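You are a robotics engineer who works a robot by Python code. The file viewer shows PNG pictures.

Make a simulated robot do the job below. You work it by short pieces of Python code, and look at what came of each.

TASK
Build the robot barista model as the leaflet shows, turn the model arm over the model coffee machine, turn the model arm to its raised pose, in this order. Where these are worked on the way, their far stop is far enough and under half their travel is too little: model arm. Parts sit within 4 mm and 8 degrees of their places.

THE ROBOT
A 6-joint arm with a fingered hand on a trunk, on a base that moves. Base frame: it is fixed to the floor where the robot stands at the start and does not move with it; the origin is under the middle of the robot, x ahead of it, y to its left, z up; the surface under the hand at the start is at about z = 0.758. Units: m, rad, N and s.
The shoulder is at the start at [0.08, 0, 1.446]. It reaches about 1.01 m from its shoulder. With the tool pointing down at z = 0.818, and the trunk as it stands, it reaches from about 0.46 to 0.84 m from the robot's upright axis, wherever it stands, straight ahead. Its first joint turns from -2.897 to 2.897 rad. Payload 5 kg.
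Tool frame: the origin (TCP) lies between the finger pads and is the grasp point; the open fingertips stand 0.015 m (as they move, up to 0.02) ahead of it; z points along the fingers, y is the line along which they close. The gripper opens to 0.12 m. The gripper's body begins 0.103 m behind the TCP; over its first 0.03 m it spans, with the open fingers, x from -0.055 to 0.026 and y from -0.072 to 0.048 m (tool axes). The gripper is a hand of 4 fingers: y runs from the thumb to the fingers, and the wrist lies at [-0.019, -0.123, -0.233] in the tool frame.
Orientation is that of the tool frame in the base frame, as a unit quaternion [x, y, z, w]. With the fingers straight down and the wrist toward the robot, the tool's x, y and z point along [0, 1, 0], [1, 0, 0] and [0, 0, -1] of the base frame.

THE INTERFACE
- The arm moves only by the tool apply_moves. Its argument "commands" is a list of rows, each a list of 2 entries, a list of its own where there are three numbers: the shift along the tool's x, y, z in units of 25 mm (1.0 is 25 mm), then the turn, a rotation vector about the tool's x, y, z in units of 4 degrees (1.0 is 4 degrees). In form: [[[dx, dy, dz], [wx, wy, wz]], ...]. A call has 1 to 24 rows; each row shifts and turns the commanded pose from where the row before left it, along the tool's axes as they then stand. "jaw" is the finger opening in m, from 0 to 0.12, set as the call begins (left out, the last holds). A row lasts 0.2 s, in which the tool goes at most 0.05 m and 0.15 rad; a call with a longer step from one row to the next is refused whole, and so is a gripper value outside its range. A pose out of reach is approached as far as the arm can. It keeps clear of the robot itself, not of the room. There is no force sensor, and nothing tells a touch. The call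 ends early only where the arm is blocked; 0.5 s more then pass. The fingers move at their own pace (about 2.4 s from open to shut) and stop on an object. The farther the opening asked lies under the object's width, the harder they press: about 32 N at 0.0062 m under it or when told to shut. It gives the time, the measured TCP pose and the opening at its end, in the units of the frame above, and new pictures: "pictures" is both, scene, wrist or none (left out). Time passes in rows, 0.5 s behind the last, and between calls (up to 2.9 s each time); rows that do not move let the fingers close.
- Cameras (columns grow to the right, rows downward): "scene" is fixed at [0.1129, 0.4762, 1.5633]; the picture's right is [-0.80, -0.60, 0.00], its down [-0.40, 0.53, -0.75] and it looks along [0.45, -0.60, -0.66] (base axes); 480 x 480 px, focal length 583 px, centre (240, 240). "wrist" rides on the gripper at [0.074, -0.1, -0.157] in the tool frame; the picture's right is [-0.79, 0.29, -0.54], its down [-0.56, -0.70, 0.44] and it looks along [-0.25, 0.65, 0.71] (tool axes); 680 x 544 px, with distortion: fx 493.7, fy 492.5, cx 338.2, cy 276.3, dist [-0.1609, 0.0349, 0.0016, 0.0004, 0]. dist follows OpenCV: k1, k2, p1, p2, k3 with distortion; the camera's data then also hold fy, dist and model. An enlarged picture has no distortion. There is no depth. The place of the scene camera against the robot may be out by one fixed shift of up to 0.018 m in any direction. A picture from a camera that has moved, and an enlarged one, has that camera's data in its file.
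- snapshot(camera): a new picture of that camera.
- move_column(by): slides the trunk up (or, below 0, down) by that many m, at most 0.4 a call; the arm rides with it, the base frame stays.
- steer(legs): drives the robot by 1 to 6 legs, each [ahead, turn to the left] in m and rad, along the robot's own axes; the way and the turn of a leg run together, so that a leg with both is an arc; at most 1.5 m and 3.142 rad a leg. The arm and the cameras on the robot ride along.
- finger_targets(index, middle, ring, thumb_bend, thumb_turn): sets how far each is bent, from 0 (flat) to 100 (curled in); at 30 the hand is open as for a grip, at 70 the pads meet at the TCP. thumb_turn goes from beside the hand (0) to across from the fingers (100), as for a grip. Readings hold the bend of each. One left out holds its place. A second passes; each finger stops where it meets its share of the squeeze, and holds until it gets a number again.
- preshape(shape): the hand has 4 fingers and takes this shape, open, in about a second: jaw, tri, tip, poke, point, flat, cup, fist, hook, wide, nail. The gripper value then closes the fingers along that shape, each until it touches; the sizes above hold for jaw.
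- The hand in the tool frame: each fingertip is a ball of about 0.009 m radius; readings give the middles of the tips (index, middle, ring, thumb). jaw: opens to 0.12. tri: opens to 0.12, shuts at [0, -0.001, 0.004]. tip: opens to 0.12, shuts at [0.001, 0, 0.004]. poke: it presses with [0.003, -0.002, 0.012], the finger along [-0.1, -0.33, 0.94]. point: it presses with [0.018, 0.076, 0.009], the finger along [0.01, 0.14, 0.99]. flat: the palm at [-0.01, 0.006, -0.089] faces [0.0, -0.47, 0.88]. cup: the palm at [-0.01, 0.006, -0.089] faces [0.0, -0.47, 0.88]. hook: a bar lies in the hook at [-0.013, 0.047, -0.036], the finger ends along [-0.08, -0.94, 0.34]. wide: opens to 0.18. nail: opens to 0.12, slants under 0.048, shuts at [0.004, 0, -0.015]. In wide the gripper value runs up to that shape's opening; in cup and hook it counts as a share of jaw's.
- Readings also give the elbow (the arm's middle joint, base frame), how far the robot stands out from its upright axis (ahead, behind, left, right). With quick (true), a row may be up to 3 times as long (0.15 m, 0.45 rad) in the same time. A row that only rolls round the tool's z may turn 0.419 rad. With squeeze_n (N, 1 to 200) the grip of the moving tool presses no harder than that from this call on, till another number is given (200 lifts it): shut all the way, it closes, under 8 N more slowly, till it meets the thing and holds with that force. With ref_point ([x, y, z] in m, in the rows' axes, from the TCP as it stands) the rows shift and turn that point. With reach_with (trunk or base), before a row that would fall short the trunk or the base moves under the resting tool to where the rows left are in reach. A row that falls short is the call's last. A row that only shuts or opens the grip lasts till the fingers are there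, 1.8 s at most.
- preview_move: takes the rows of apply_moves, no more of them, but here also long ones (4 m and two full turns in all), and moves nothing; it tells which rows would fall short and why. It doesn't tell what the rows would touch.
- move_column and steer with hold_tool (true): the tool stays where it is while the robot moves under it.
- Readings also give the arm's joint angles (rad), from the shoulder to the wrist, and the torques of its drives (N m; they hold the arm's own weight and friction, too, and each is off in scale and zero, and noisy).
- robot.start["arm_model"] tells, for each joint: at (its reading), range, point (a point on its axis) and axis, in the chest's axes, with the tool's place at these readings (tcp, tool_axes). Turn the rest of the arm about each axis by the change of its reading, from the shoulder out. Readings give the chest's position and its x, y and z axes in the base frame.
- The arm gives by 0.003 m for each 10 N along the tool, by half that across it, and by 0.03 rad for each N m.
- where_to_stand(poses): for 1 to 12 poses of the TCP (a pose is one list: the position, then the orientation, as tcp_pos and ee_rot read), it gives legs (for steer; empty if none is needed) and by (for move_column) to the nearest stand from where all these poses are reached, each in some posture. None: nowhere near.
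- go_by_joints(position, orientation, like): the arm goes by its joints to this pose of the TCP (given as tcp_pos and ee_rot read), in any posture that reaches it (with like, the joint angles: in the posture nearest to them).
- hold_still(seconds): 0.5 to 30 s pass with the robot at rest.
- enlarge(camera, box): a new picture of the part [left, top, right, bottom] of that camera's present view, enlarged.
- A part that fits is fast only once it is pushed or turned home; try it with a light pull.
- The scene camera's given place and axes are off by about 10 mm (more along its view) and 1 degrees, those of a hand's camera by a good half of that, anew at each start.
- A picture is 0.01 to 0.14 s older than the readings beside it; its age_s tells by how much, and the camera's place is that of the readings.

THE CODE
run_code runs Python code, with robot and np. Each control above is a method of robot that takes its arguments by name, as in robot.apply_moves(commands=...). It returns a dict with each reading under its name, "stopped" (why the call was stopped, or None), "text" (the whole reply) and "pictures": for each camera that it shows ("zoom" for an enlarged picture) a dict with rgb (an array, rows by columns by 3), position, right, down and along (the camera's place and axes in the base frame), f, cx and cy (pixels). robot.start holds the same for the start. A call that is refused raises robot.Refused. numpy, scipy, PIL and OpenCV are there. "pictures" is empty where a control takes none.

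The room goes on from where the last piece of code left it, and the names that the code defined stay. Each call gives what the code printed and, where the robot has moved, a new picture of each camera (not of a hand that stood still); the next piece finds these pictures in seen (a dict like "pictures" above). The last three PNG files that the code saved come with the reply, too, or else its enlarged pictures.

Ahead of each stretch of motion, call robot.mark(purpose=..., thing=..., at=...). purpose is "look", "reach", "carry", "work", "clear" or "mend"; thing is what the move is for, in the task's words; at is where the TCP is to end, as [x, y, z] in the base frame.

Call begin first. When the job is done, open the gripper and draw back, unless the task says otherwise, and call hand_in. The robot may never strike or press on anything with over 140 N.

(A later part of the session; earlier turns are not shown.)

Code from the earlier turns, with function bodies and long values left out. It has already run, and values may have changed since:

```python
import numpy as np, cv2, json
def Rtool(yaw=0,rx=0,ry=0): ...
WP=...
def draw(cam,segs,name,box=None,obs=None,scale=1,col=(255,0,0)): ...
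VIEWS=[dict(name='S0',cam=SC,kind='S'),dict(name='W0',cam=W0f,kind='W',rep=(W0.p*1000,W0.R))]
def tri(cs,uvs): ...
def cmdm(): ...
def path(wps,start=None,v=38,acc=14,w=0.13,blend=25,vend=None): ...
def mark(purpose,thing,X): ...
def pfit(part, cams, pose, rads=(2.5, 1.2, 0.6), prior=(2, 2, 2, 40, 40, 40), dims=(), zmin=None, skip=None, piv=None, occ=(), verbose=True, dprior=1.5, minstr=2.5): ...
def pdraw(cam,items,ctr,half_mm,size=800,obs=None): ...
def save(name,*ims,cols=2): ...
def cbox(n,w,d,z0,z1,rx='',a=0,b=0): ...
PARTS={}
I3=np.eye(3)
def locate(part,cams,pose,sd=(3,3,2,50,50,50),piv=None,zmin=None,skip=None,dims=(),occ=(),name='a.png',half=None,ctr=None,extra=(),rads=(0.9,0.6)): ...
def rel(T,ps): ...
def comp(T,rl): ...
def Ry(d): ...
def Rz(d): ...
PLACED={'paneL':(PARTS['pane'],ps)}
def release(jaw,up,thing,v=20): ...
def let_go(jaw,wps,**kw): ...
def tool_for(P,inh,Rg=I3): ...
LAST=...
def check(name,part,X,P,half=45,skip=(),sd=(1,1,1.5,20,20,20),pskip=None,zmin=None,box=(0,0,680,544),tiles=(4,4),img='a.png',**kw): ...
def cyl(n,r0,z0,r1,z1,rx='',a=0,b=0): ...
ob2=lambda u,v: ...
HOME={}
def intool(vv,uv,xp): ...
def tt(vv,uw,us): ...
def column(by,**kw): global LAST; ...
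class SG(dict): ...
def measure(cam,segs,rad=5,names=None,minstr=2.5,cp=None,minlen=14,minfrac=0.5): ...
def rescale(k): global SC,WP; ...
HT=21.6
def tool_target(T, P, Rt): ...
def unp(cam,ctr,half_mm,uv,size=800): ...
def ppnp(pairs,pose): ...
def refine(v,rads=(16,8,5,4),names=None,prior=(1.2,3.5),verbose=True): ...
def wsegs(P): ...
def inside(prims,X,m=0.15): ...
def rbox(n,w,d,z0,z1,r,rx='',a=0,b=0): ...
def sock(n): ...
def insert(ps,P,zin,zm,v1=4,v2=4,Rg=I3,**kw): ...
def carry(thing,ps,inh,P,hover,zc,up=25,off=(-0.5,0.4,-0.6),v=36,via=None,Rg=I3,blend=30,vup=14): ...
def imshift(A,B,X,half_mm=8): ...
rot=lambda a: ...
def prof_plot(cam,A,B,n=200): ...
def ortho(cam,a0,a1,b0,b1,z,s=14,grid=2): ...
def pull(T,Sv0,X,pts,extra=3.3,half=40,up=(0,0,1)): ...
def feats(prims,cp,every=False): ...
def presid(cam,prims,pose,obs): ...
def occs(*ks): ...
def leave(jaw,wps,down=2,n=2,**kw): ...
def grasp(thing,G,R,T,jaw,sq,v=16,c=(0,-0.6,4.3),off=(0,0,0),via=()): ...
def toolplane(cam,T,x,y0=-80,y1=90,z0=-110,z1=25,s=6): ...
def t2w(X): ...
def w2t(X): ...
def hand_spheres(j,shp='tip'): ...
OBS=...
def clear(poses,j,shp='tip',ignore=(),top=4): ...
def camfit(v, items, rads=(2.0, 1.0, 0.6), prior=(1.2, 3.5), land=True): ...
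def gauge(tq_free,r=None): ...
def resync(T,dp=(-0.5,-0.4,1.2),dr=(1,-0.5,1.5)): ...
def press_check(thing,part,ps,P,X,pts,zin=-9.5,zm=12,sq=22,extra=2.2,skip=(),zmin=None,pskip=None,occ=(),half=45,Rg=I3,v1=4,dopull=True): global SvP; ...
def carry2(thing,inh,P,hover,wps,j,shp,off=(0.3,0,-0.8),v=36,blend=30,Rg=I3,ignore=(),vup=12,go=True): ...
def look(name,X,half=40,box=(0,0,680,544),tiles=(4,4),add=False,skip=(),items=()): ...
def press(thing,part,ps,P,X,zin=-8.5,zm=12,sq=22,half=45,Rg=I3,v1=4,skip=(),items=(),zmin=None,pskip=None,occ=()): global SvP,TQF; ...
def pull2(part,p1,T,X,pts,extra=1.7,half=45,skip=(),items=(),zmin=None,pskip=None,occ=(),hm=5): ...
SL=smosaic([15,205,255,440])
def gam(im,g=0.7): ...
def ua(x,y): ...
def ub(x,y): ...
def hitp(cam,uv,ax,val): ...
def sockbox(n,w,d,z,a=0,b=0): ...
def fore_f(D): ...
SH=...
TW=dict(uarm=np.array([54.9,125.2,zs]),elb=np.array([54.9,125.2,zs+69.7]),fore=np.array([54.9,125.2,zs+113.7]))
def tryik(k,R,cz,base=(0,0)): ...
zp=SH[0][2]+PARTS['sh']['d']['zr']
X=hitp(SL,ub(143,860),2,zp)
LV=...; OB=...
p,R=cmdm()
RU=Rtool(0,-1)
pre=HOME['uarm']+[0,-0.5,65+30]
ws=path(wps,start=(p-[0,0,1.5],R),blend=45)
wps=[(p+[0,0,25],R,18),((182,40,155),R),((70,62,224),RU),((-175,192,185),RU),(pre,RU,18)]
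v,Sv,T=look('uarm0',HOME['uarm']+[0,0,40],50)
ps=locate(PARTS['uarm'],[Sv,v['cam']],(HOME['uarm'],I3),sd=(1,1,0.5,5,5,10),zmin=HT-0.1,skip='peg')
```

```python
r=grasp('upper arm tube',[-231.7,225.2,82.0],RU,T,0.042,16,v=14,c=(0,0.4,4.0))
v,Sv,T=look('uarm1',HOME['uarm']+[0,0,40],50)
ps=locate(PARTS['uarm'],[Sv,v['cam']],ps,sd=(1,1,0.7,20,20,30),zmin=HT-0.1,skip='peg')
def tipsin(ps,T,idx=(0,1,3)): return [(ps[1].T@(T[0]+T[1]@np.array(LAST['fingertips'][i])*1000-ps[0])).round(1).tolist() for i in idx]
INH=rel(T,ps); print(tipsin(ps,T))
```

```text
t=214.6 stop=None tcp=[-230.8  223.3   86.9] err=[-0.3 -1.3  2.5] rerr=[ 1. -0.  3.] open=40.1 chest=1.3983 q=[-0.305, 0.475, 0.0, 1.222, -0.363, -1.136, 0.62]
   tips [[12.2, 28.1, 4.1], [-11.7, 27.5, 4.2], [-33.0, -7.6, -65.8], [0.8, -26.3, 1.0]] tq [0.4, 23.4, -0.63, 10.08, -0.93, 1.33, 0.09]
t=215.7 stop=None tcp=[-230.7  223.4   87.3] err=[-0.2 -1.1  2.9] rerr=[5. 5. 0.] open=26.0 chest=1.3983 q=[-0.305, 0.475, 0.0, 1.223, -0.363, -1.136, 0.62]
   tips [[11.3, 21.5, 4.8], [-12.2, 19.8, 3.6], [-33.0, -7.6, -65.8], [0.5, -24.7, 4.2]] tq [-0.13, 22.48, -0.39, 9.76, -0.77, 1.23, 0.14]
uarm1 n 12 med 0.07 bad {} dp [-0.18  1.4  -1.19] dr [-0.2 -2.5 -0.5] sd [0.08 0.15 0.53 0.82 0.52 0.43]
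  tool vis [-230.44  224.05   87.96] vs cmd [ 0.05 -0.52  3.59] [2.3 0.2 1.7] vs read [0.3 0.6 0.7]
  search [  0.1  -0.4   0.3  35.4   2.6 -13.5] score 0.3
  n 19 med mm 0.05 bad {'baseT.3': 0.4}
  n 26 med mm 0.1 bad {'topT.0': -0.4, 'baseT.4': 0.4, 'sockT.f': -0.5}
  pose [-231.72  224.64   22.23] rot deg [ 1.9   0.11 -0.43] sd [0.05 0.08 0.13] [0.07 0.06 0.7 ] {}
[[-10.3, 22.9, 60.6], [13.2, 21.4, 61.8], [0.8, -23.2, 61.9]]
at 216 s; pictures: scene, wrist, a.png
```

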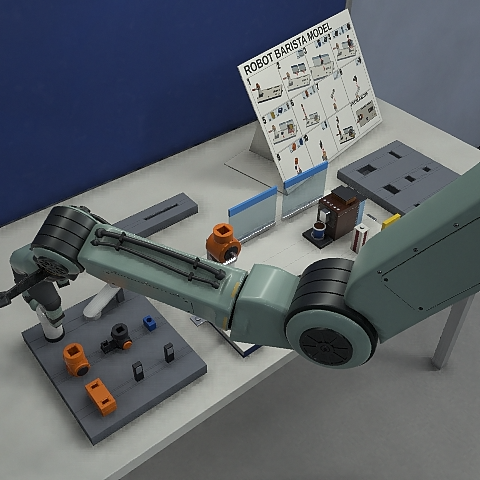

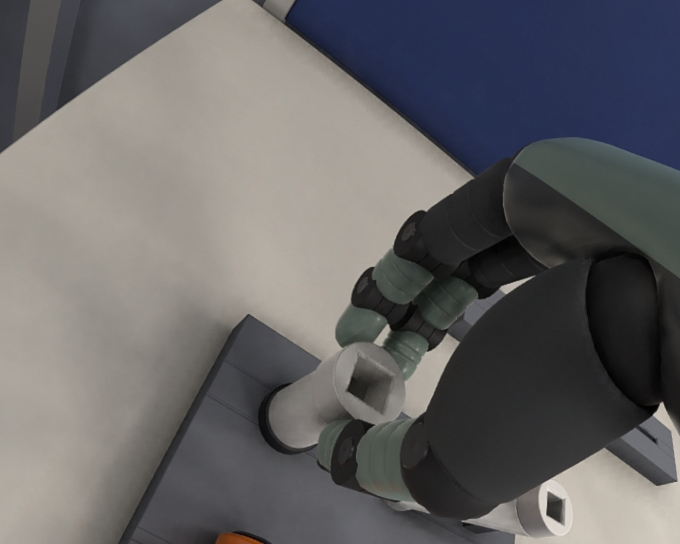

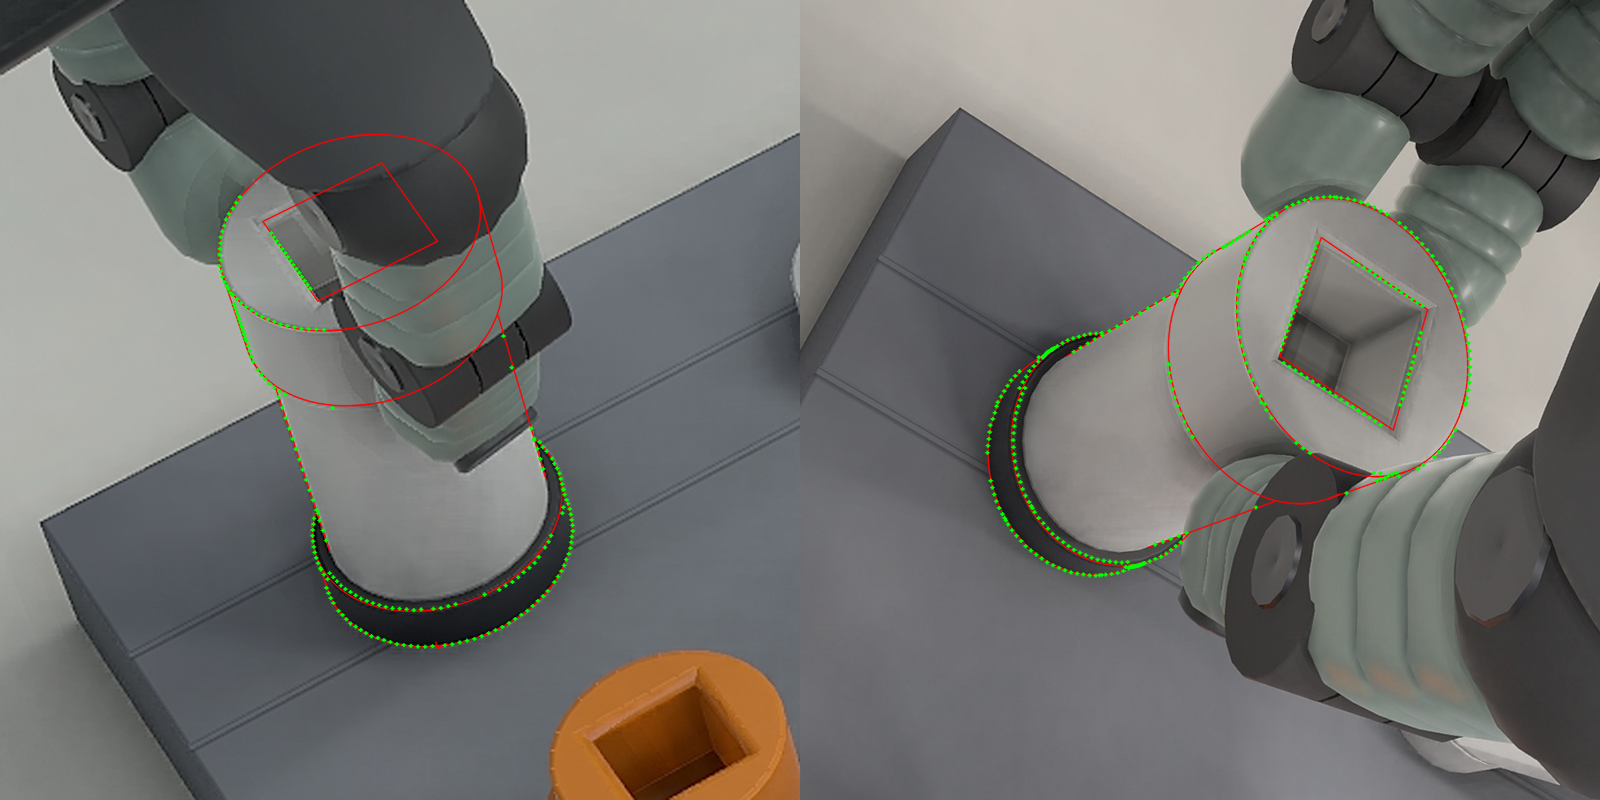

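```python
def partclear(ws,inh,pts,ignore=(),top=3):
    best={}
    for i,w_ in enumerate(ws):
        pp,RR=comp(w_,inh); C=pp+np.array(pts,float)@RR.T
        for k,b in OBS.items():
            if k in ignore: continue
            d=np.linalg.norm(C-np.clip(C,b[0::2],b[1::2]),axis=1).min()
            if k not in best or d<best[k][0]: best[k]=(round(float(d),1),i)
    print('  part clearance',sorted(best.items(),key=lambda x:x[1][0])[:top])
ring=lambda r,z,a=0:[(a+r*np.cos(t),r*np.sin(t),z) for t in np.linspace(0,6.28,12)]
del OBS['uarmT']; p,R=cmdm()
wps=[(p+[0,0.8,22],0,12),((-205,212,205),0.3),((-10,145,276),1),((52,125,274),1)]
ws=carry2('upper arm tube',INH,TW['uarm'],18,wps,26,'tri',go=False,blend=40,off=(0.5,0,-1.5)); partclear(ws[2:],INH,ring(17,0)+ring(11,-10))
r=carry2('upper arm tube',INH,TW['uarm'],18,wps,26,'tri',blend=40,off=(0.5,0,-1.5)); ref=LAST
v,Sv,T=look('uarm2',TW['uarm']+[0,0,30],55,items=[(*PLACED['sh'],None),(PARTS['lev'],LV,None)])
ps=locate(PARTS['uarm'],[Sv,v['cam']],comp(T,INH),sd=(1,1,1,40,40,40),piv=(0,0,61),extra=[PLACED['sh']],ctr=np.array([0,0,20]),half=65)
print(rel(T,ps)[0],INH[0],tipsin(ps,T))
```

```text
clearance [('elbT', (57.5, 'thumb', 0)), ('column', (67.4, 'middle', 14)), ('foreT1', (70.1, 'middle', 0)), ('foreT2', (75.4, 'middle', 0))] rows 15
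  part clearance [('column', (6.1, 14)), ('trayL', (27.4, 0)), ('foreT1', (35.7, 0))]
  clearance [('elbT', (57.5, 'thumb', 0)), ('column', (67.4, 'middle', 14)), ('foreT1', (70.1, 'middle', 0)), ('foreT2', (75.4, 'middle', 0))] rows 15
t=219.6 stop=None tcp=[ 56.6 126.5 257.4] err=[ 0.1 -0.3  2.5] rerr=[7. 1. 4.] open=23.7 chest=1.3983 q=[0.225, 0.22, 0.0, 2.171, -0.007, -1.756, 0.014]
   tips [[11.6, 20.5, 4.7], [-11.3, 18.8, 3.6], [-33.1, -4.8, -77.1], [0.8, -24.2, 3.8]] tq [-0.25, 15.66, -0.64, 8.59, -0.24, 1.42, 0.07]
  camfit dp [-0.06 -0.08 -1.55] dr [ 0.8 -2.5  0.4] tool [ 56.42 126.71 256.96] vs cmd [-0.12 -0.09  2.13] [(14, np.float64(0.08)), (3, np.float64(0.5))] 46 0.18
  tool vis [ 56.42 126.71 256.96] vs cmd [-0.12 -0.09  2.13] [ 5.2 -0.5  4.6] vs read [-0.2  0.2 -0.4]
  search [ -0.7   0.6   0.5 -14.4 -17.4 -23.2] score 0.38
  n 24 med mm 0.12 bad {'sockT.f': -0.4}
  n 24 med mm 0.06 bad {'topT.0': -0.4, 'baseT.3': 0.5}
  pose [ 55.62 124.98 191.93] rot deg [-0.54 -1.04 -0.01] sd [0.06 0.09 0.12] [0.07 0.05 0.55] {}
[ 0.7303 -0.9482 65.0494] [ 1.0263 -0.463  65.738 ] [[-10.0, 21.5, 60.5], [13.0, 20.1, 61.2], [1.4, -23.1, 61.3]]
at 220 s; pictures: scene, wrist, a.png
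```

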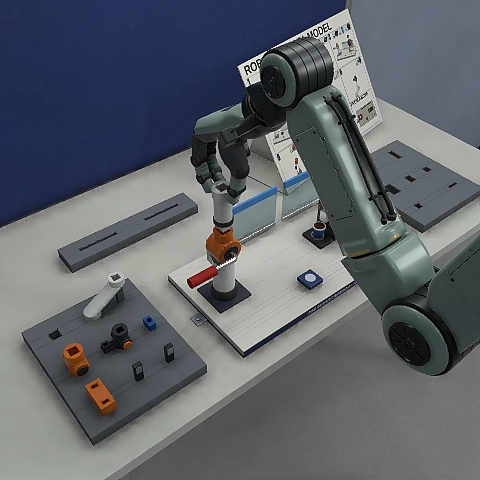

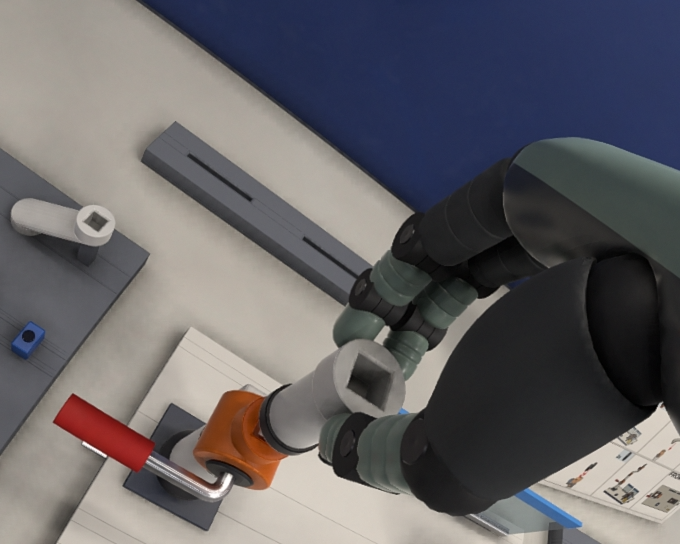

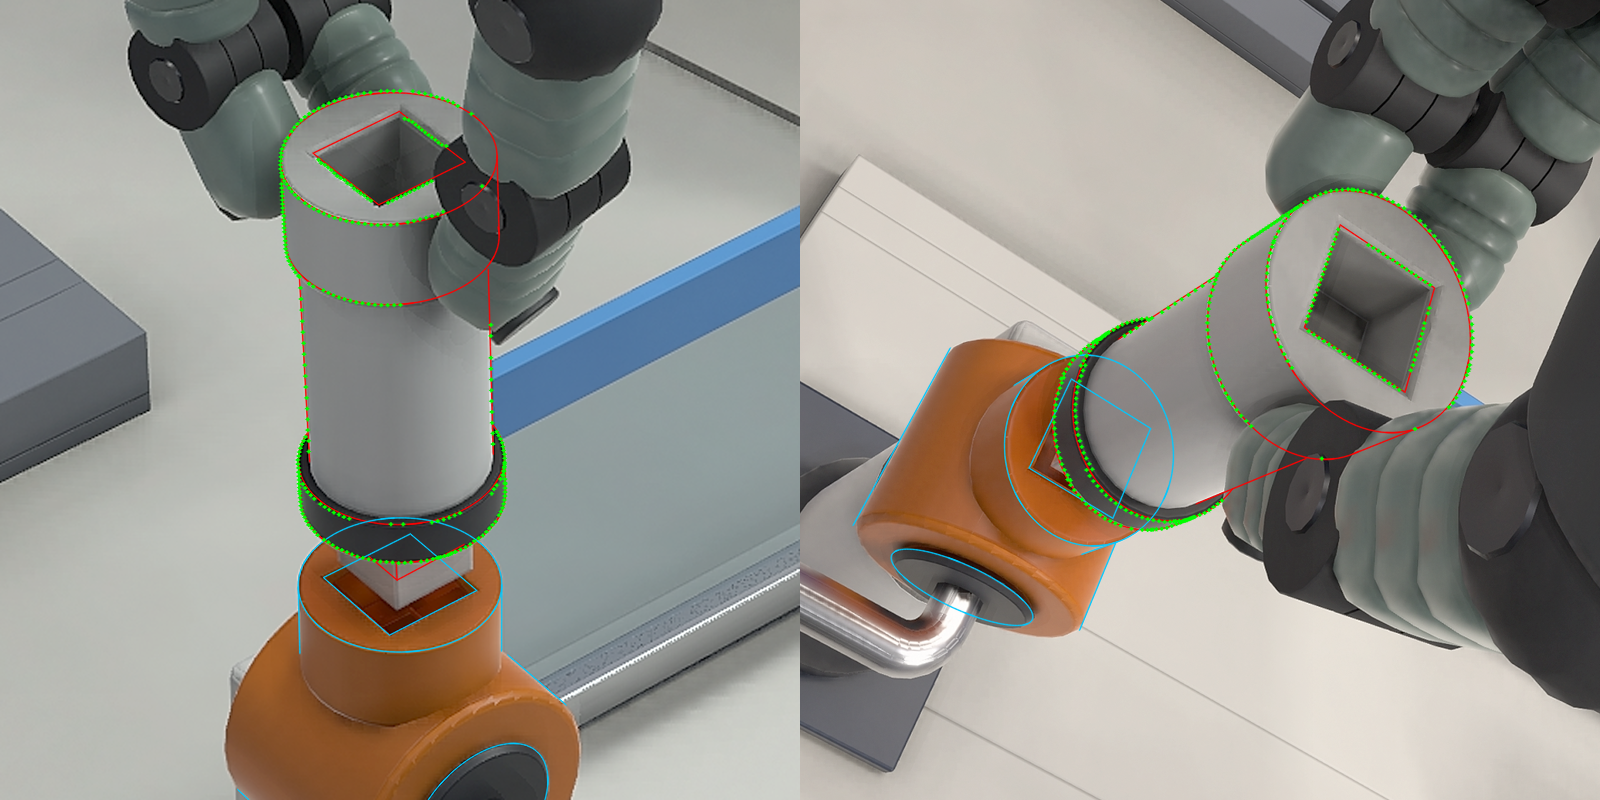

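```python
PARTS['uarm']['d'].update(pw=16,ph=14)
ps,OB=pfit(PARTS['uarm'],[Sv,v['cam']],ps,rads=(1.2,0.7,0.5),prior=(1,1,1,20,20,30),dims=('pw','ph'),piv=(0,0,30))
save('c.png',pdraw(Sv,[(PARTS['uarm'],ps),PLACED['sh']],TW['uarm']+[0,0,12],25,obs=OB[0]))
IT=[(*PLACED['sh'],'sock|topT')]
P=TW['uarm']
p1,T,v,Sv=press('upper arm tube',PARTS['uarm'],ps,P,P+[0,0,30],zin=-8,zm=16,sq=22,half=55,items=IT,pskip='peg')
if abs(p1[0][2]-P[2])<1.0: p2,T,v,Sv=pull2(PARTS['uarm'],p1,T,P+[0,0,30],[P+(-12,-12,4),P+(-14,8,69),P+(-15,-8,-18)],extra=1.5,half=55,items=IT,pskip='peg')
```

```text
n 27 med mm 0.1 bad {'baseT.4': -0.4, 'sockT.f': -0.4}
  n 28 med mm 0.07 bad {}
  pose [ 55.86 125.26 191.74] rot deg [-0.5  -1.14  0.5 ] sd [0.06 0.08 0.12] [0.07 0.05 0.46] {'pw': (16.21, 0.26), 'ph': (15.42, 0.25)}
t=221.4 stop=None tcp=[ 56.7 126.8 238.6] err=[-0.1  0.6 10.9] rerr=[11.  1.  5.] open=23.5 chest=1.3991 q=[0.234, 0.178, 0.0, 2.145, 0.01, -1.679, 0.026]
   tips [[11.6, 20.0, 4.7], [-11.8, 17.8, 4.0], [-33.1, -4.8, -77.1], [0.7, -24.0, 2.9]] tq [0.33, 8.46, -0.82, 1.87, -0.26, -0.42, -0.25]
  press N -16.9 [ 0.8 -0.7 16.4]
  camfit dp [-0.69  1.05 -0.6 ] dr [ 1.3 -0.3 -0.9] tool [ 56.45 126.27 237.14] vs cmd [-0.4   0.1   9.46] [(8, np.float64(0.08))] 48 0.21
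  tool vis [ 56.45 126.27 237.14] vs cmd [-0.4   0.1   9.46] [ 9.1 -0.8  5. ] vs read [-0.3 -0.5 -1.4]
  search [-0.1 -0.1  0.6  1.9 -4.3 -9.9] score 0.39
  n 23 med mm 0.08 bad {'topT.0': -0.4, 'sockT.f': -0.4}
  pose [ 54.78 125.05 173.28] rot deg [ 0.01 -0.23 -0.35] sd [0.18 0.23 0.29] [0.15 0.11 0.99] {}
t=222.4 stop=None tcp=[ 56.8 125.3 238.2] err=[-0.1 -0.9 -0.8] rerr=[-1. -2.  3.] open=22.6 chest=1.3993 q=[0.234, 0.185, 0.0, 2.15, 0.007, -1.698, 0.026]
   tips [[11.6, 20.0, 4.7], [-11.7, 18.8, 4.4], [-33.1, -4.8, -77.1], [0.6, -24.1, 3.7]] tq [0.62, 18.36, -0.25, 11.5, 0.05, 2.37, 0.14]
  pull N 6.9 [ 0.6 -0.3 -6.9]
  camfit dp [-1.4  -0.06 -1.17] dr [ 1.2 -0.2 -1.1] tool [ 56.5  126.37 238.49] vs cmd [-0.35  0.2  -0.52] [(8, np.float64(0.12))] 47 0.19
  tool vis [ 56.5  126.37 238.49] vs cmd [-0.35  0.2  -0.52] [-1.3 -3.   4.8] vs read [-0.3  1.1  0.3]
  image shift [([-0.02, 0.0], 0.998), ([-0.03, 0.01], 0.999), ([-0.0, -0.0], 1.0)]
  search [-0.  -0.   0.1  3.1 -1.4 -4.9] score 0.38
  n 24 med mm 0.1 bad {'topT.0': -0.4, 'sockT.b': 0.5}
  pose [ 54.7  124.97 173.34] rot deg [ 0.04 -0.23 -0.4 ] sd [0.18 0.23 0.3 ] [0.15 0.11 0.98] {}
at 222 s; pictures: scene, wrist, c.png, a.png, b.png
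```

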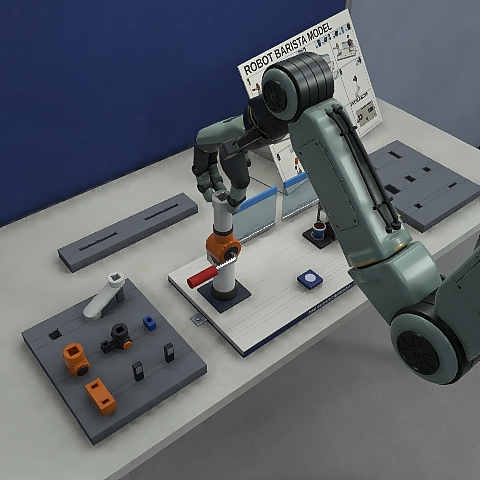

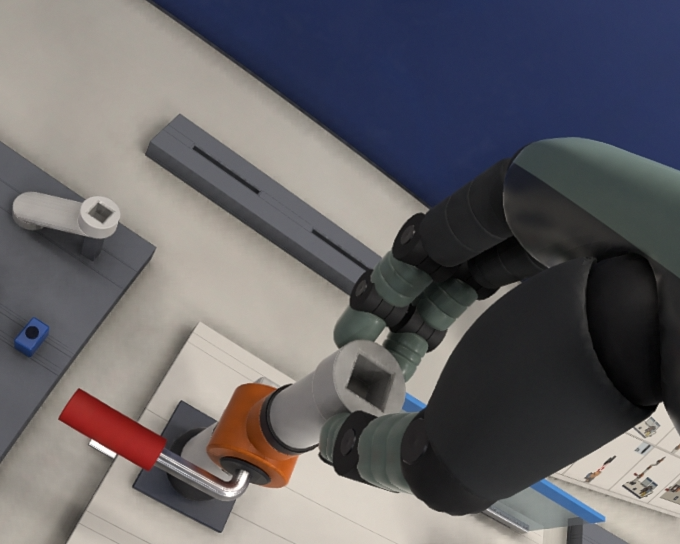

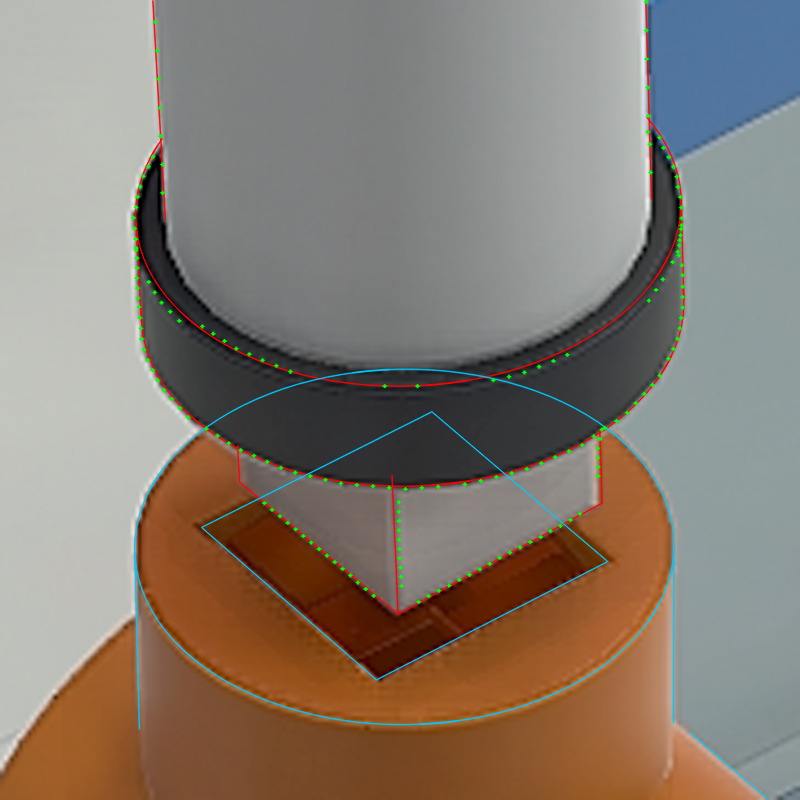

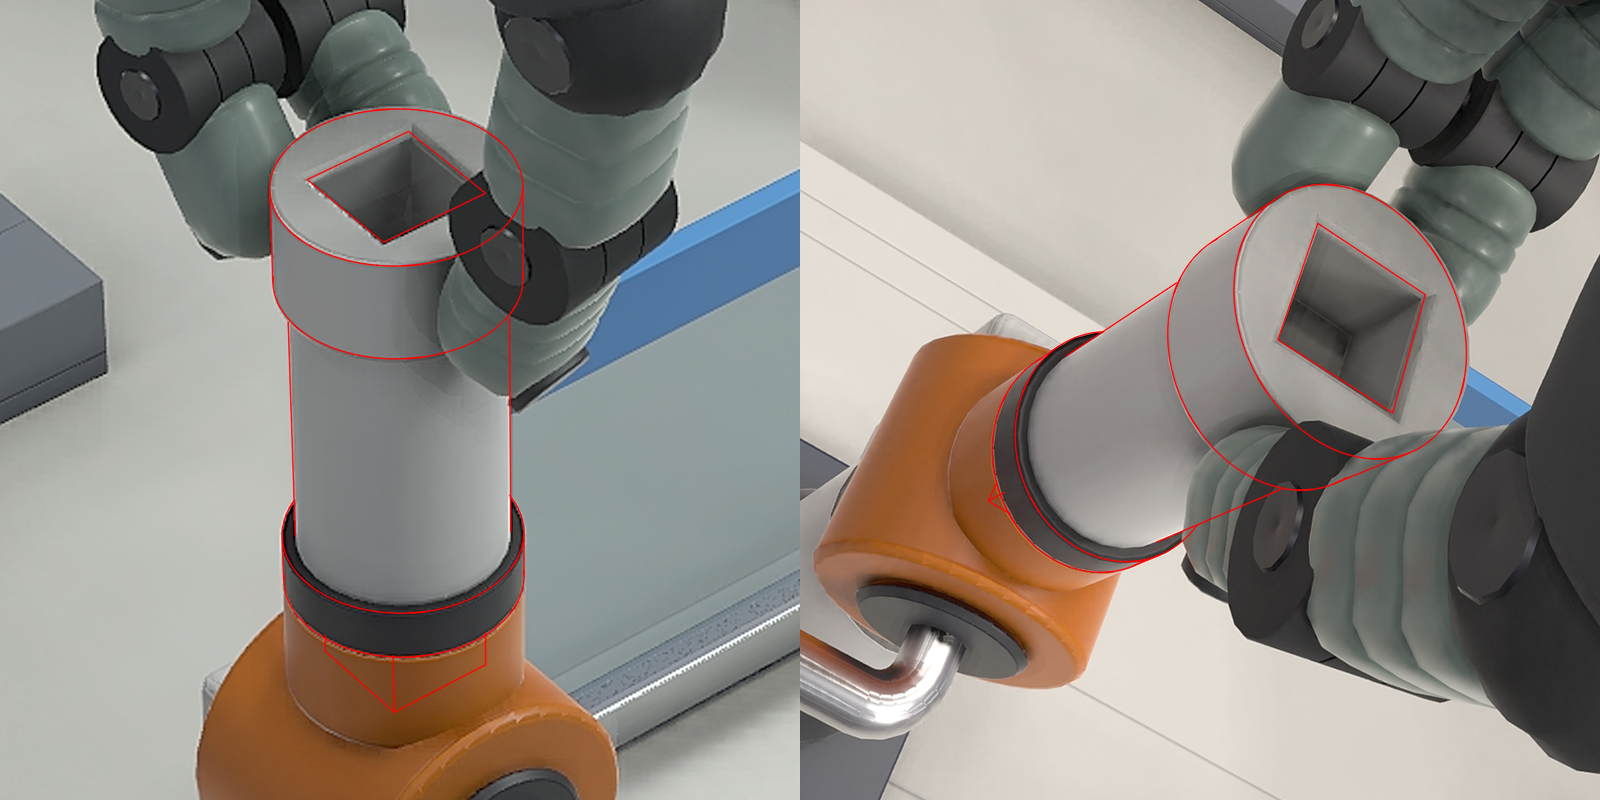

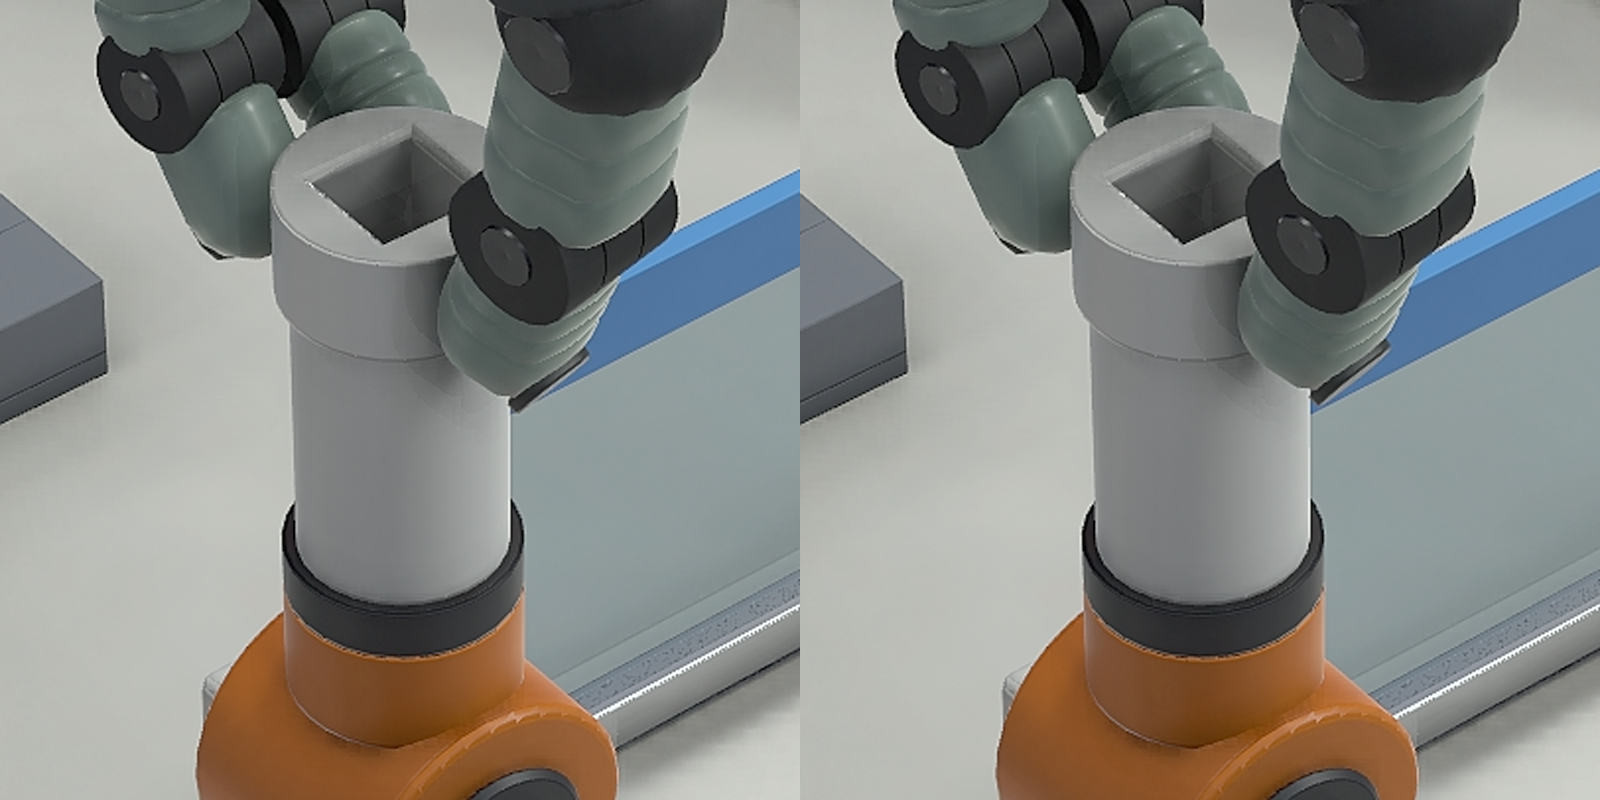

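```python
PLACED['uarm']=(PARTS['uarm'],(np.array([54.8,125.1,173.1]),I3)); OBS['uarm']=(38,72,108,142,172,243)
p,R=cmdm(); pre=HOME['elb']+[0.8,1.0,22.6+36]
wps=[(p+[0,0,28],R,18),((10,128,276),R),((-205,140,150),RU),(pre,RU,18)]
ws=path(wps,start=(p-[0,0,2],R),blend=40); clear(ws[1:],62,'tri',top=6)
mark('clear','upper arm tube',p+[0,0,30]); mark('reach','orange elbow',pre-[0,0,36])
leave(0.062,wps,down=2,n=1,blend=40)
v,Sv,T=look('elb0',HOME['elb']+[0,0,30],50)
PARTS['elb']['d'].update(rc=9.5,Lc=22.5,zr=19)
ps=locate(PARTS['elb'],[Sv,v['cam']],(HOME['elb'],I3),sd=(0.5,0.5,0.3,3,3,10),zmin=HT-0.1,skip='peg',dims=('rc','Lc','zr','R'),rads=(1.5,0.9,0.6))
```

```text
clearance [('elbT', (10.1, 'thumb', 14)), ('uarm', (20.2, 'middle', 0)), ('gripT', (26.2, 'thumb', 14)), ('wristT', (35.3, 'middle', 14)), ('trayL', (45.3, 'index', 14)), ('foreT1', (49.7, 'middle', 14))] rows 15
t=226.3 stop=None tcp=[-231.   140.4   82.5] err=[-0.  -0.9  2.3] rerr=[ 4. -2. -2.] open=61.2 chest=1.3995 q=[-0.401, 0.295, 0.0, 1.485, -0.412, -1.25, 0.681]
   tips [[11.6, 38.6, 5.0], [-11.0, 39.9, 4.3], [-32.4, -7.6, -65.7], [-0.1, -41.0, 3.1]] tq [0.27, 19.29, -0.53, 9.3, -0.81, 1.23, 0.11]
elb0 n 19 med 0.11 bad {'tlB.l#0': 3.3, 'tlB.l#1': 3.7} dp [-0.61  0.5  -0.76] dr [-0.7 -1.3 -1.2] sd [0.1  0.15 0.19 0.3  0.44 0.35]
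  tool vis [-231.88  141.8    81.89] vs cmd [-0.93  0.49  1.69] [ 3.4 -6.  -1.8] vs read [-0.9  1.4 -0.6]
  search [-0.1  0.1 -0.2  1.3 -0.3  0.8] score 0.27
  n 11 med mm 0.07 bad {'hubS.1': -0.4}
  n 18 med mm 0.03 bad {'sockT.l': 0.4}
  pose [-231.75  140.67   21.33] rot deg [ 0.17 -0.03  0.22] sd [0.07 0.12 0.14] [0.12 0.09 0.28] {'rc': (8.96, 0.37), 'Lc': (21.81, 0.28), 'zr': (17.22, 0.51), 'R': (14.77, 0.18)}
at 226 s; pictures: scene, wrist, a.png
```

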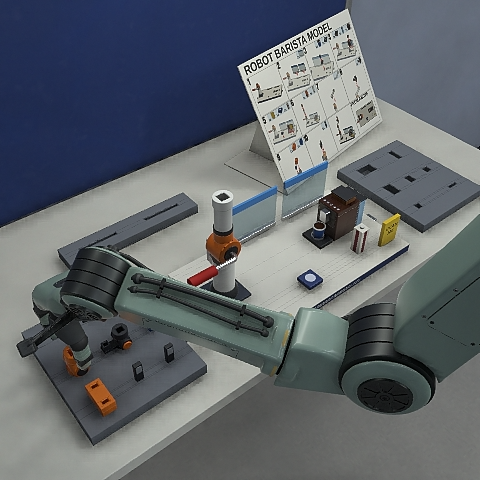

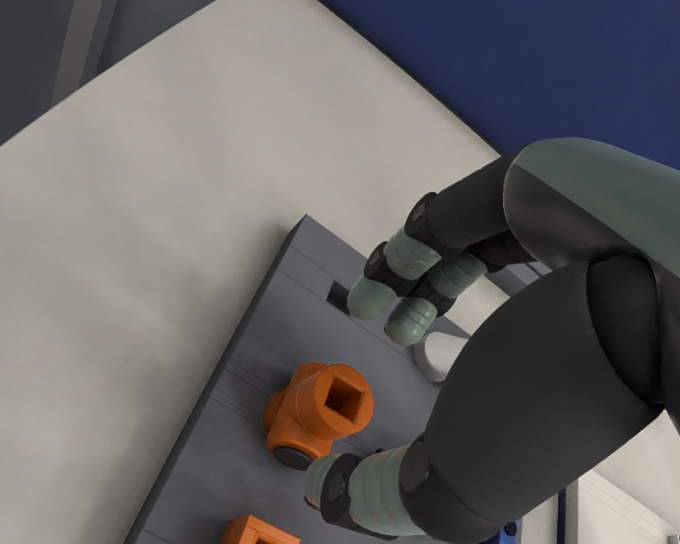

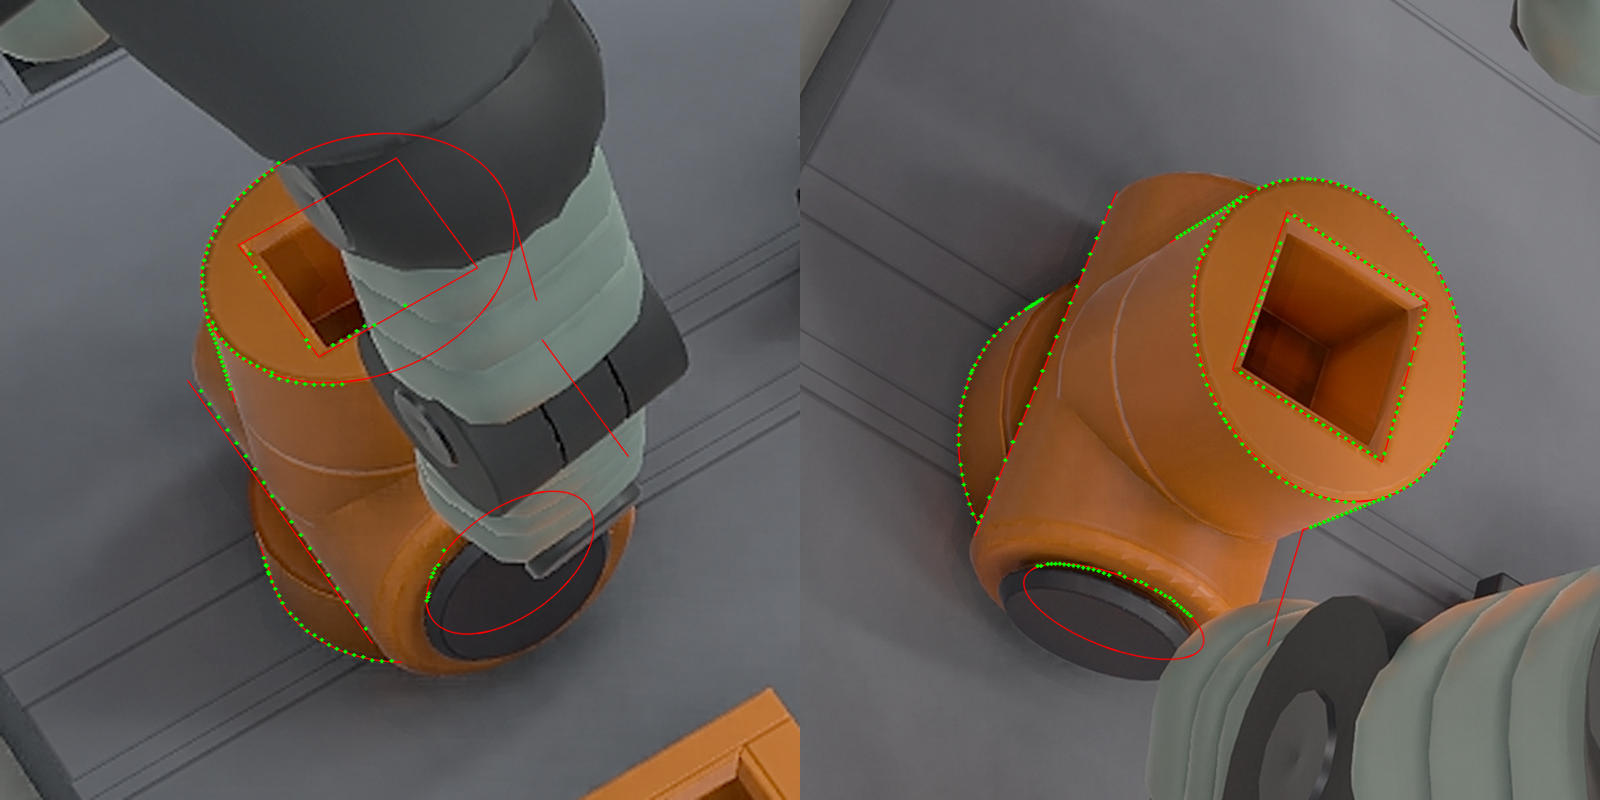

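```python
ctr=ps[0]+PARTS['elb']['c']; cw=v['cam']
uw=unp(cw,ctr,40,(292,628)); us=ua(523,1003)
X,e=tri([SL,cw],[us,uw]); print(X-HOME['elb'],e)
print(hitp(SL,us,0,HOME['elb'][0])-HOME['elb'],hitp(cw,uw,0,HOME['elb'][0])-HOME['elb'])
PARTS['elb']['f']=lambda D:[cyl('top',D['rt'],D['zc'],D['rt'],D['h'],'T|S'),cyl('base',D['rb'],0,D['rb'],D['hb'],'B|S'),('cyl','hub',(0,-D['L'],D['zr']),D['R'],(0,D['L'],D['zr']),D['R'],'S'),('cyl','cap',(0,-D['Lc'],D['zr']),D['rc'],(0,D['Lc'],D['zr']),D['rc'],'B'),sockbox('sock',D['s'],D['s'],D['h']),cbox('peg',D['pw'],D['pw'],-D['ph'],0,'B|V')]
PARTS['elb']['d'].update(rc=9.3,Lc=-(X-HOME['elb'])[1]-0.3,zr=(X-HOME['elb'])[2],L=20,pw=16,ph=15)
ps=locate(PARTS['elb'],[SL,cw],(HOME['elb'],I3),sd=(0.3,0.3,0.2,3,3,10),zmin=HT-0.1,skip='peg',dims=('rc','Lc','zr','R'),rads=(0.9,0.6))
```

```text
[  0.1631 -22.287   13.5106] [np.float64(0.18420747567064252), np.float64(0.18420747567057916)]
[  0.     -23.3313  15.1379] [  0.     -22.4079  13.4936]
  search [-0.   0.  -0.1 -0.3 -1.  -6.2] score 0.37
  n 21 med mm 0.09 bad {}
  n 20 med mm 0.04 bad {'sockT.l': 0.4}
  pose [-231.8   140.56   21.36] rot deg [0.01 0.08 0.22] sd [0.06 0.1  0.11] [0.11 0.08 0.24] {'rc': (9.76, 0.08), 'Lc': (21.84, 0.12), 'zr': (13.46, 0.18), 'R': (14.44, 0.06)}
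at 226 s; pictures: a.png
```

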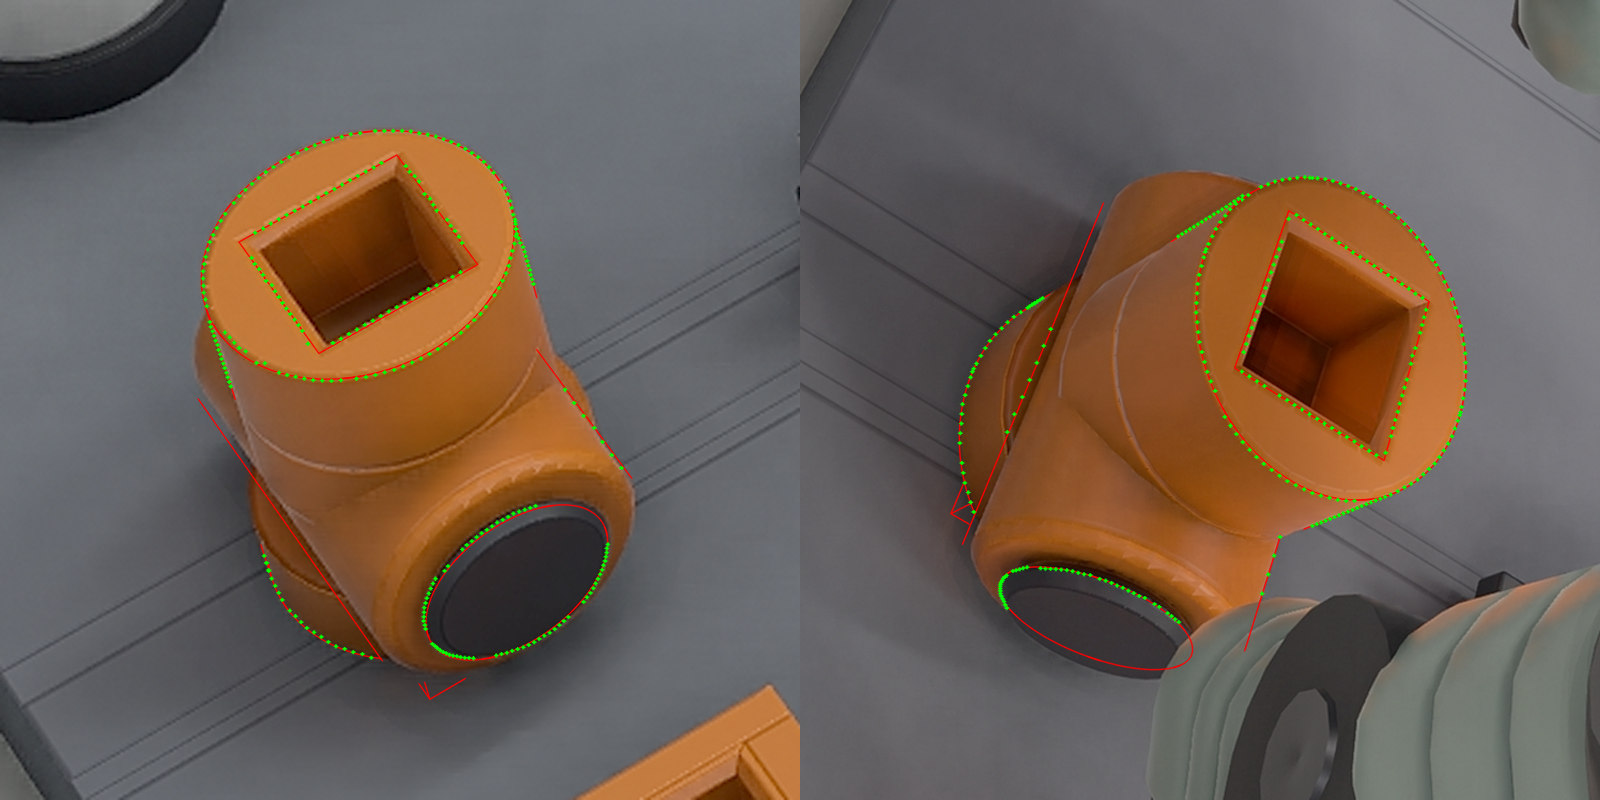

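```python
PARTS['elb']['d'].update(rc=9.5,Lc=25.6,zr=18,L=21,R=14.8)
ps=locate(PARTS['elb'],[SL,cw],(HOME['elb'],I3),sd=(0.3,0.3,0.2,3,3,10),zmin=HT-0.1,skip='peg',dims=('rc','Lc','zr','R'),rads=(0.9,0.6),name='b.png')
r=grasp('orange elbow',[-231.75,140.5,39.8],RU,T,0.061,16,v=13,c=(0,-0.9,4.0),off=(-0.5,0.3,-0.6))
v,Sv,T=look('elb1',HOME['elb']+[0,0,30],50)
ps=locate(PARTS['elb'],[Sv,v['cam']],ps,sd=(1,1,0.7,20,20,30),zmin=HT-0.1,skip='peg')
INH=rel(T,ps); print(tipsin(ps,T))
```

```text
search [-0.1  0.1 -0.1 -0.8 -0.8 -4.3] score 0.38
  n 22 med mm 0.08 bad {'hubS.1': -0.5, 'capB.3': -0.5}
  n 19 med mm 0.05 bad {'sockT.l': 0.4}
  pose [-231.79  140.57   21.37] rot deg [ 0.04  0.07 -0.3 ] sd [0.06 0.1  0.11] [0.11 0.08 0.24] {'rc': (9.75, 0.1), 'Lc': (25.06, 0.17), 'zr': (17.74, 0.3), 'R': (14.93, 0.09)}
t=227.5 stop=None tcp=[-232.7  141.2   44.2] err=[-1.4  0.1  2.6] rerr=[5. 2. 3.] open=60.6 chest=1.3989 q=[-0.396, 0.288, 0.0, 1.382, -0.415, -1.141, 0.721]
   tips [[11.6, 38.6, 5.0], [-10.5, 38.8, 5.5], [-32.4, -7.6, -65.7], [0.4, -39.5, 3.3]] tq [0.3, 20.2, -0.9, 10.43, -1.07, 1.27, 0.15]
t=229.2 stop=None tcp=[-232.6  141.2   44.6] err=[-1.3  0.1  3. ] rerr=[6. 1. 3.] open=36.1 chest=1.3989 q=[-0.396, 0.286, 0.0, 1.384, -0.415, -1.141, 0.721]
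   tips [[10.6, 25.7, 4.6], [-11.9, 26.3, 4.0], [-33.4, -7.8, -70.7], [0.6, -30.3, 2.9]] tq [0.67, 19.84, -0.18, 9.74, -0.97, 1.0, 0.0]
elb1 n 20 med 0.22 bad {} dp [-0.02  1.1  -0.03] dr [ 1.   0.2 -0.4] sd [0.06 0.15 0.15 0.26 0.37 0.27]
  tool vis [-231.    142.16   43.36] vs cmd [0.32 1.02 1.83] [ 7.  -0.2  2.7] vs read [ 1.6  0.9 -1.2]
  search [ 0.2 -0.1 -0.   4.9 -2.3  0.4] score 0.25
  n 9 med mm 0.32 bad {'topT.2': -0.4, 'topT.3': -0.4, 'topS.1': 0.5, 'baseS.1': 0.4}
  n 16 med mm 0.05 bad {'baseB.3': 0.4, 'sockT.f': 0.4}
  pose [-231.79  140.17   21.53] rot deg [-0.05  0.27  0.09] sd [0.09 0.18 0.16] [0.19 0.12 0.28] {}
[[-10.0, 27.7, 17.8], [12.5, 28.4, 18.4], [0.2, -28.3, 18.3]]
at 229 s; pictures: scene, wrist, b.png, a.png
```

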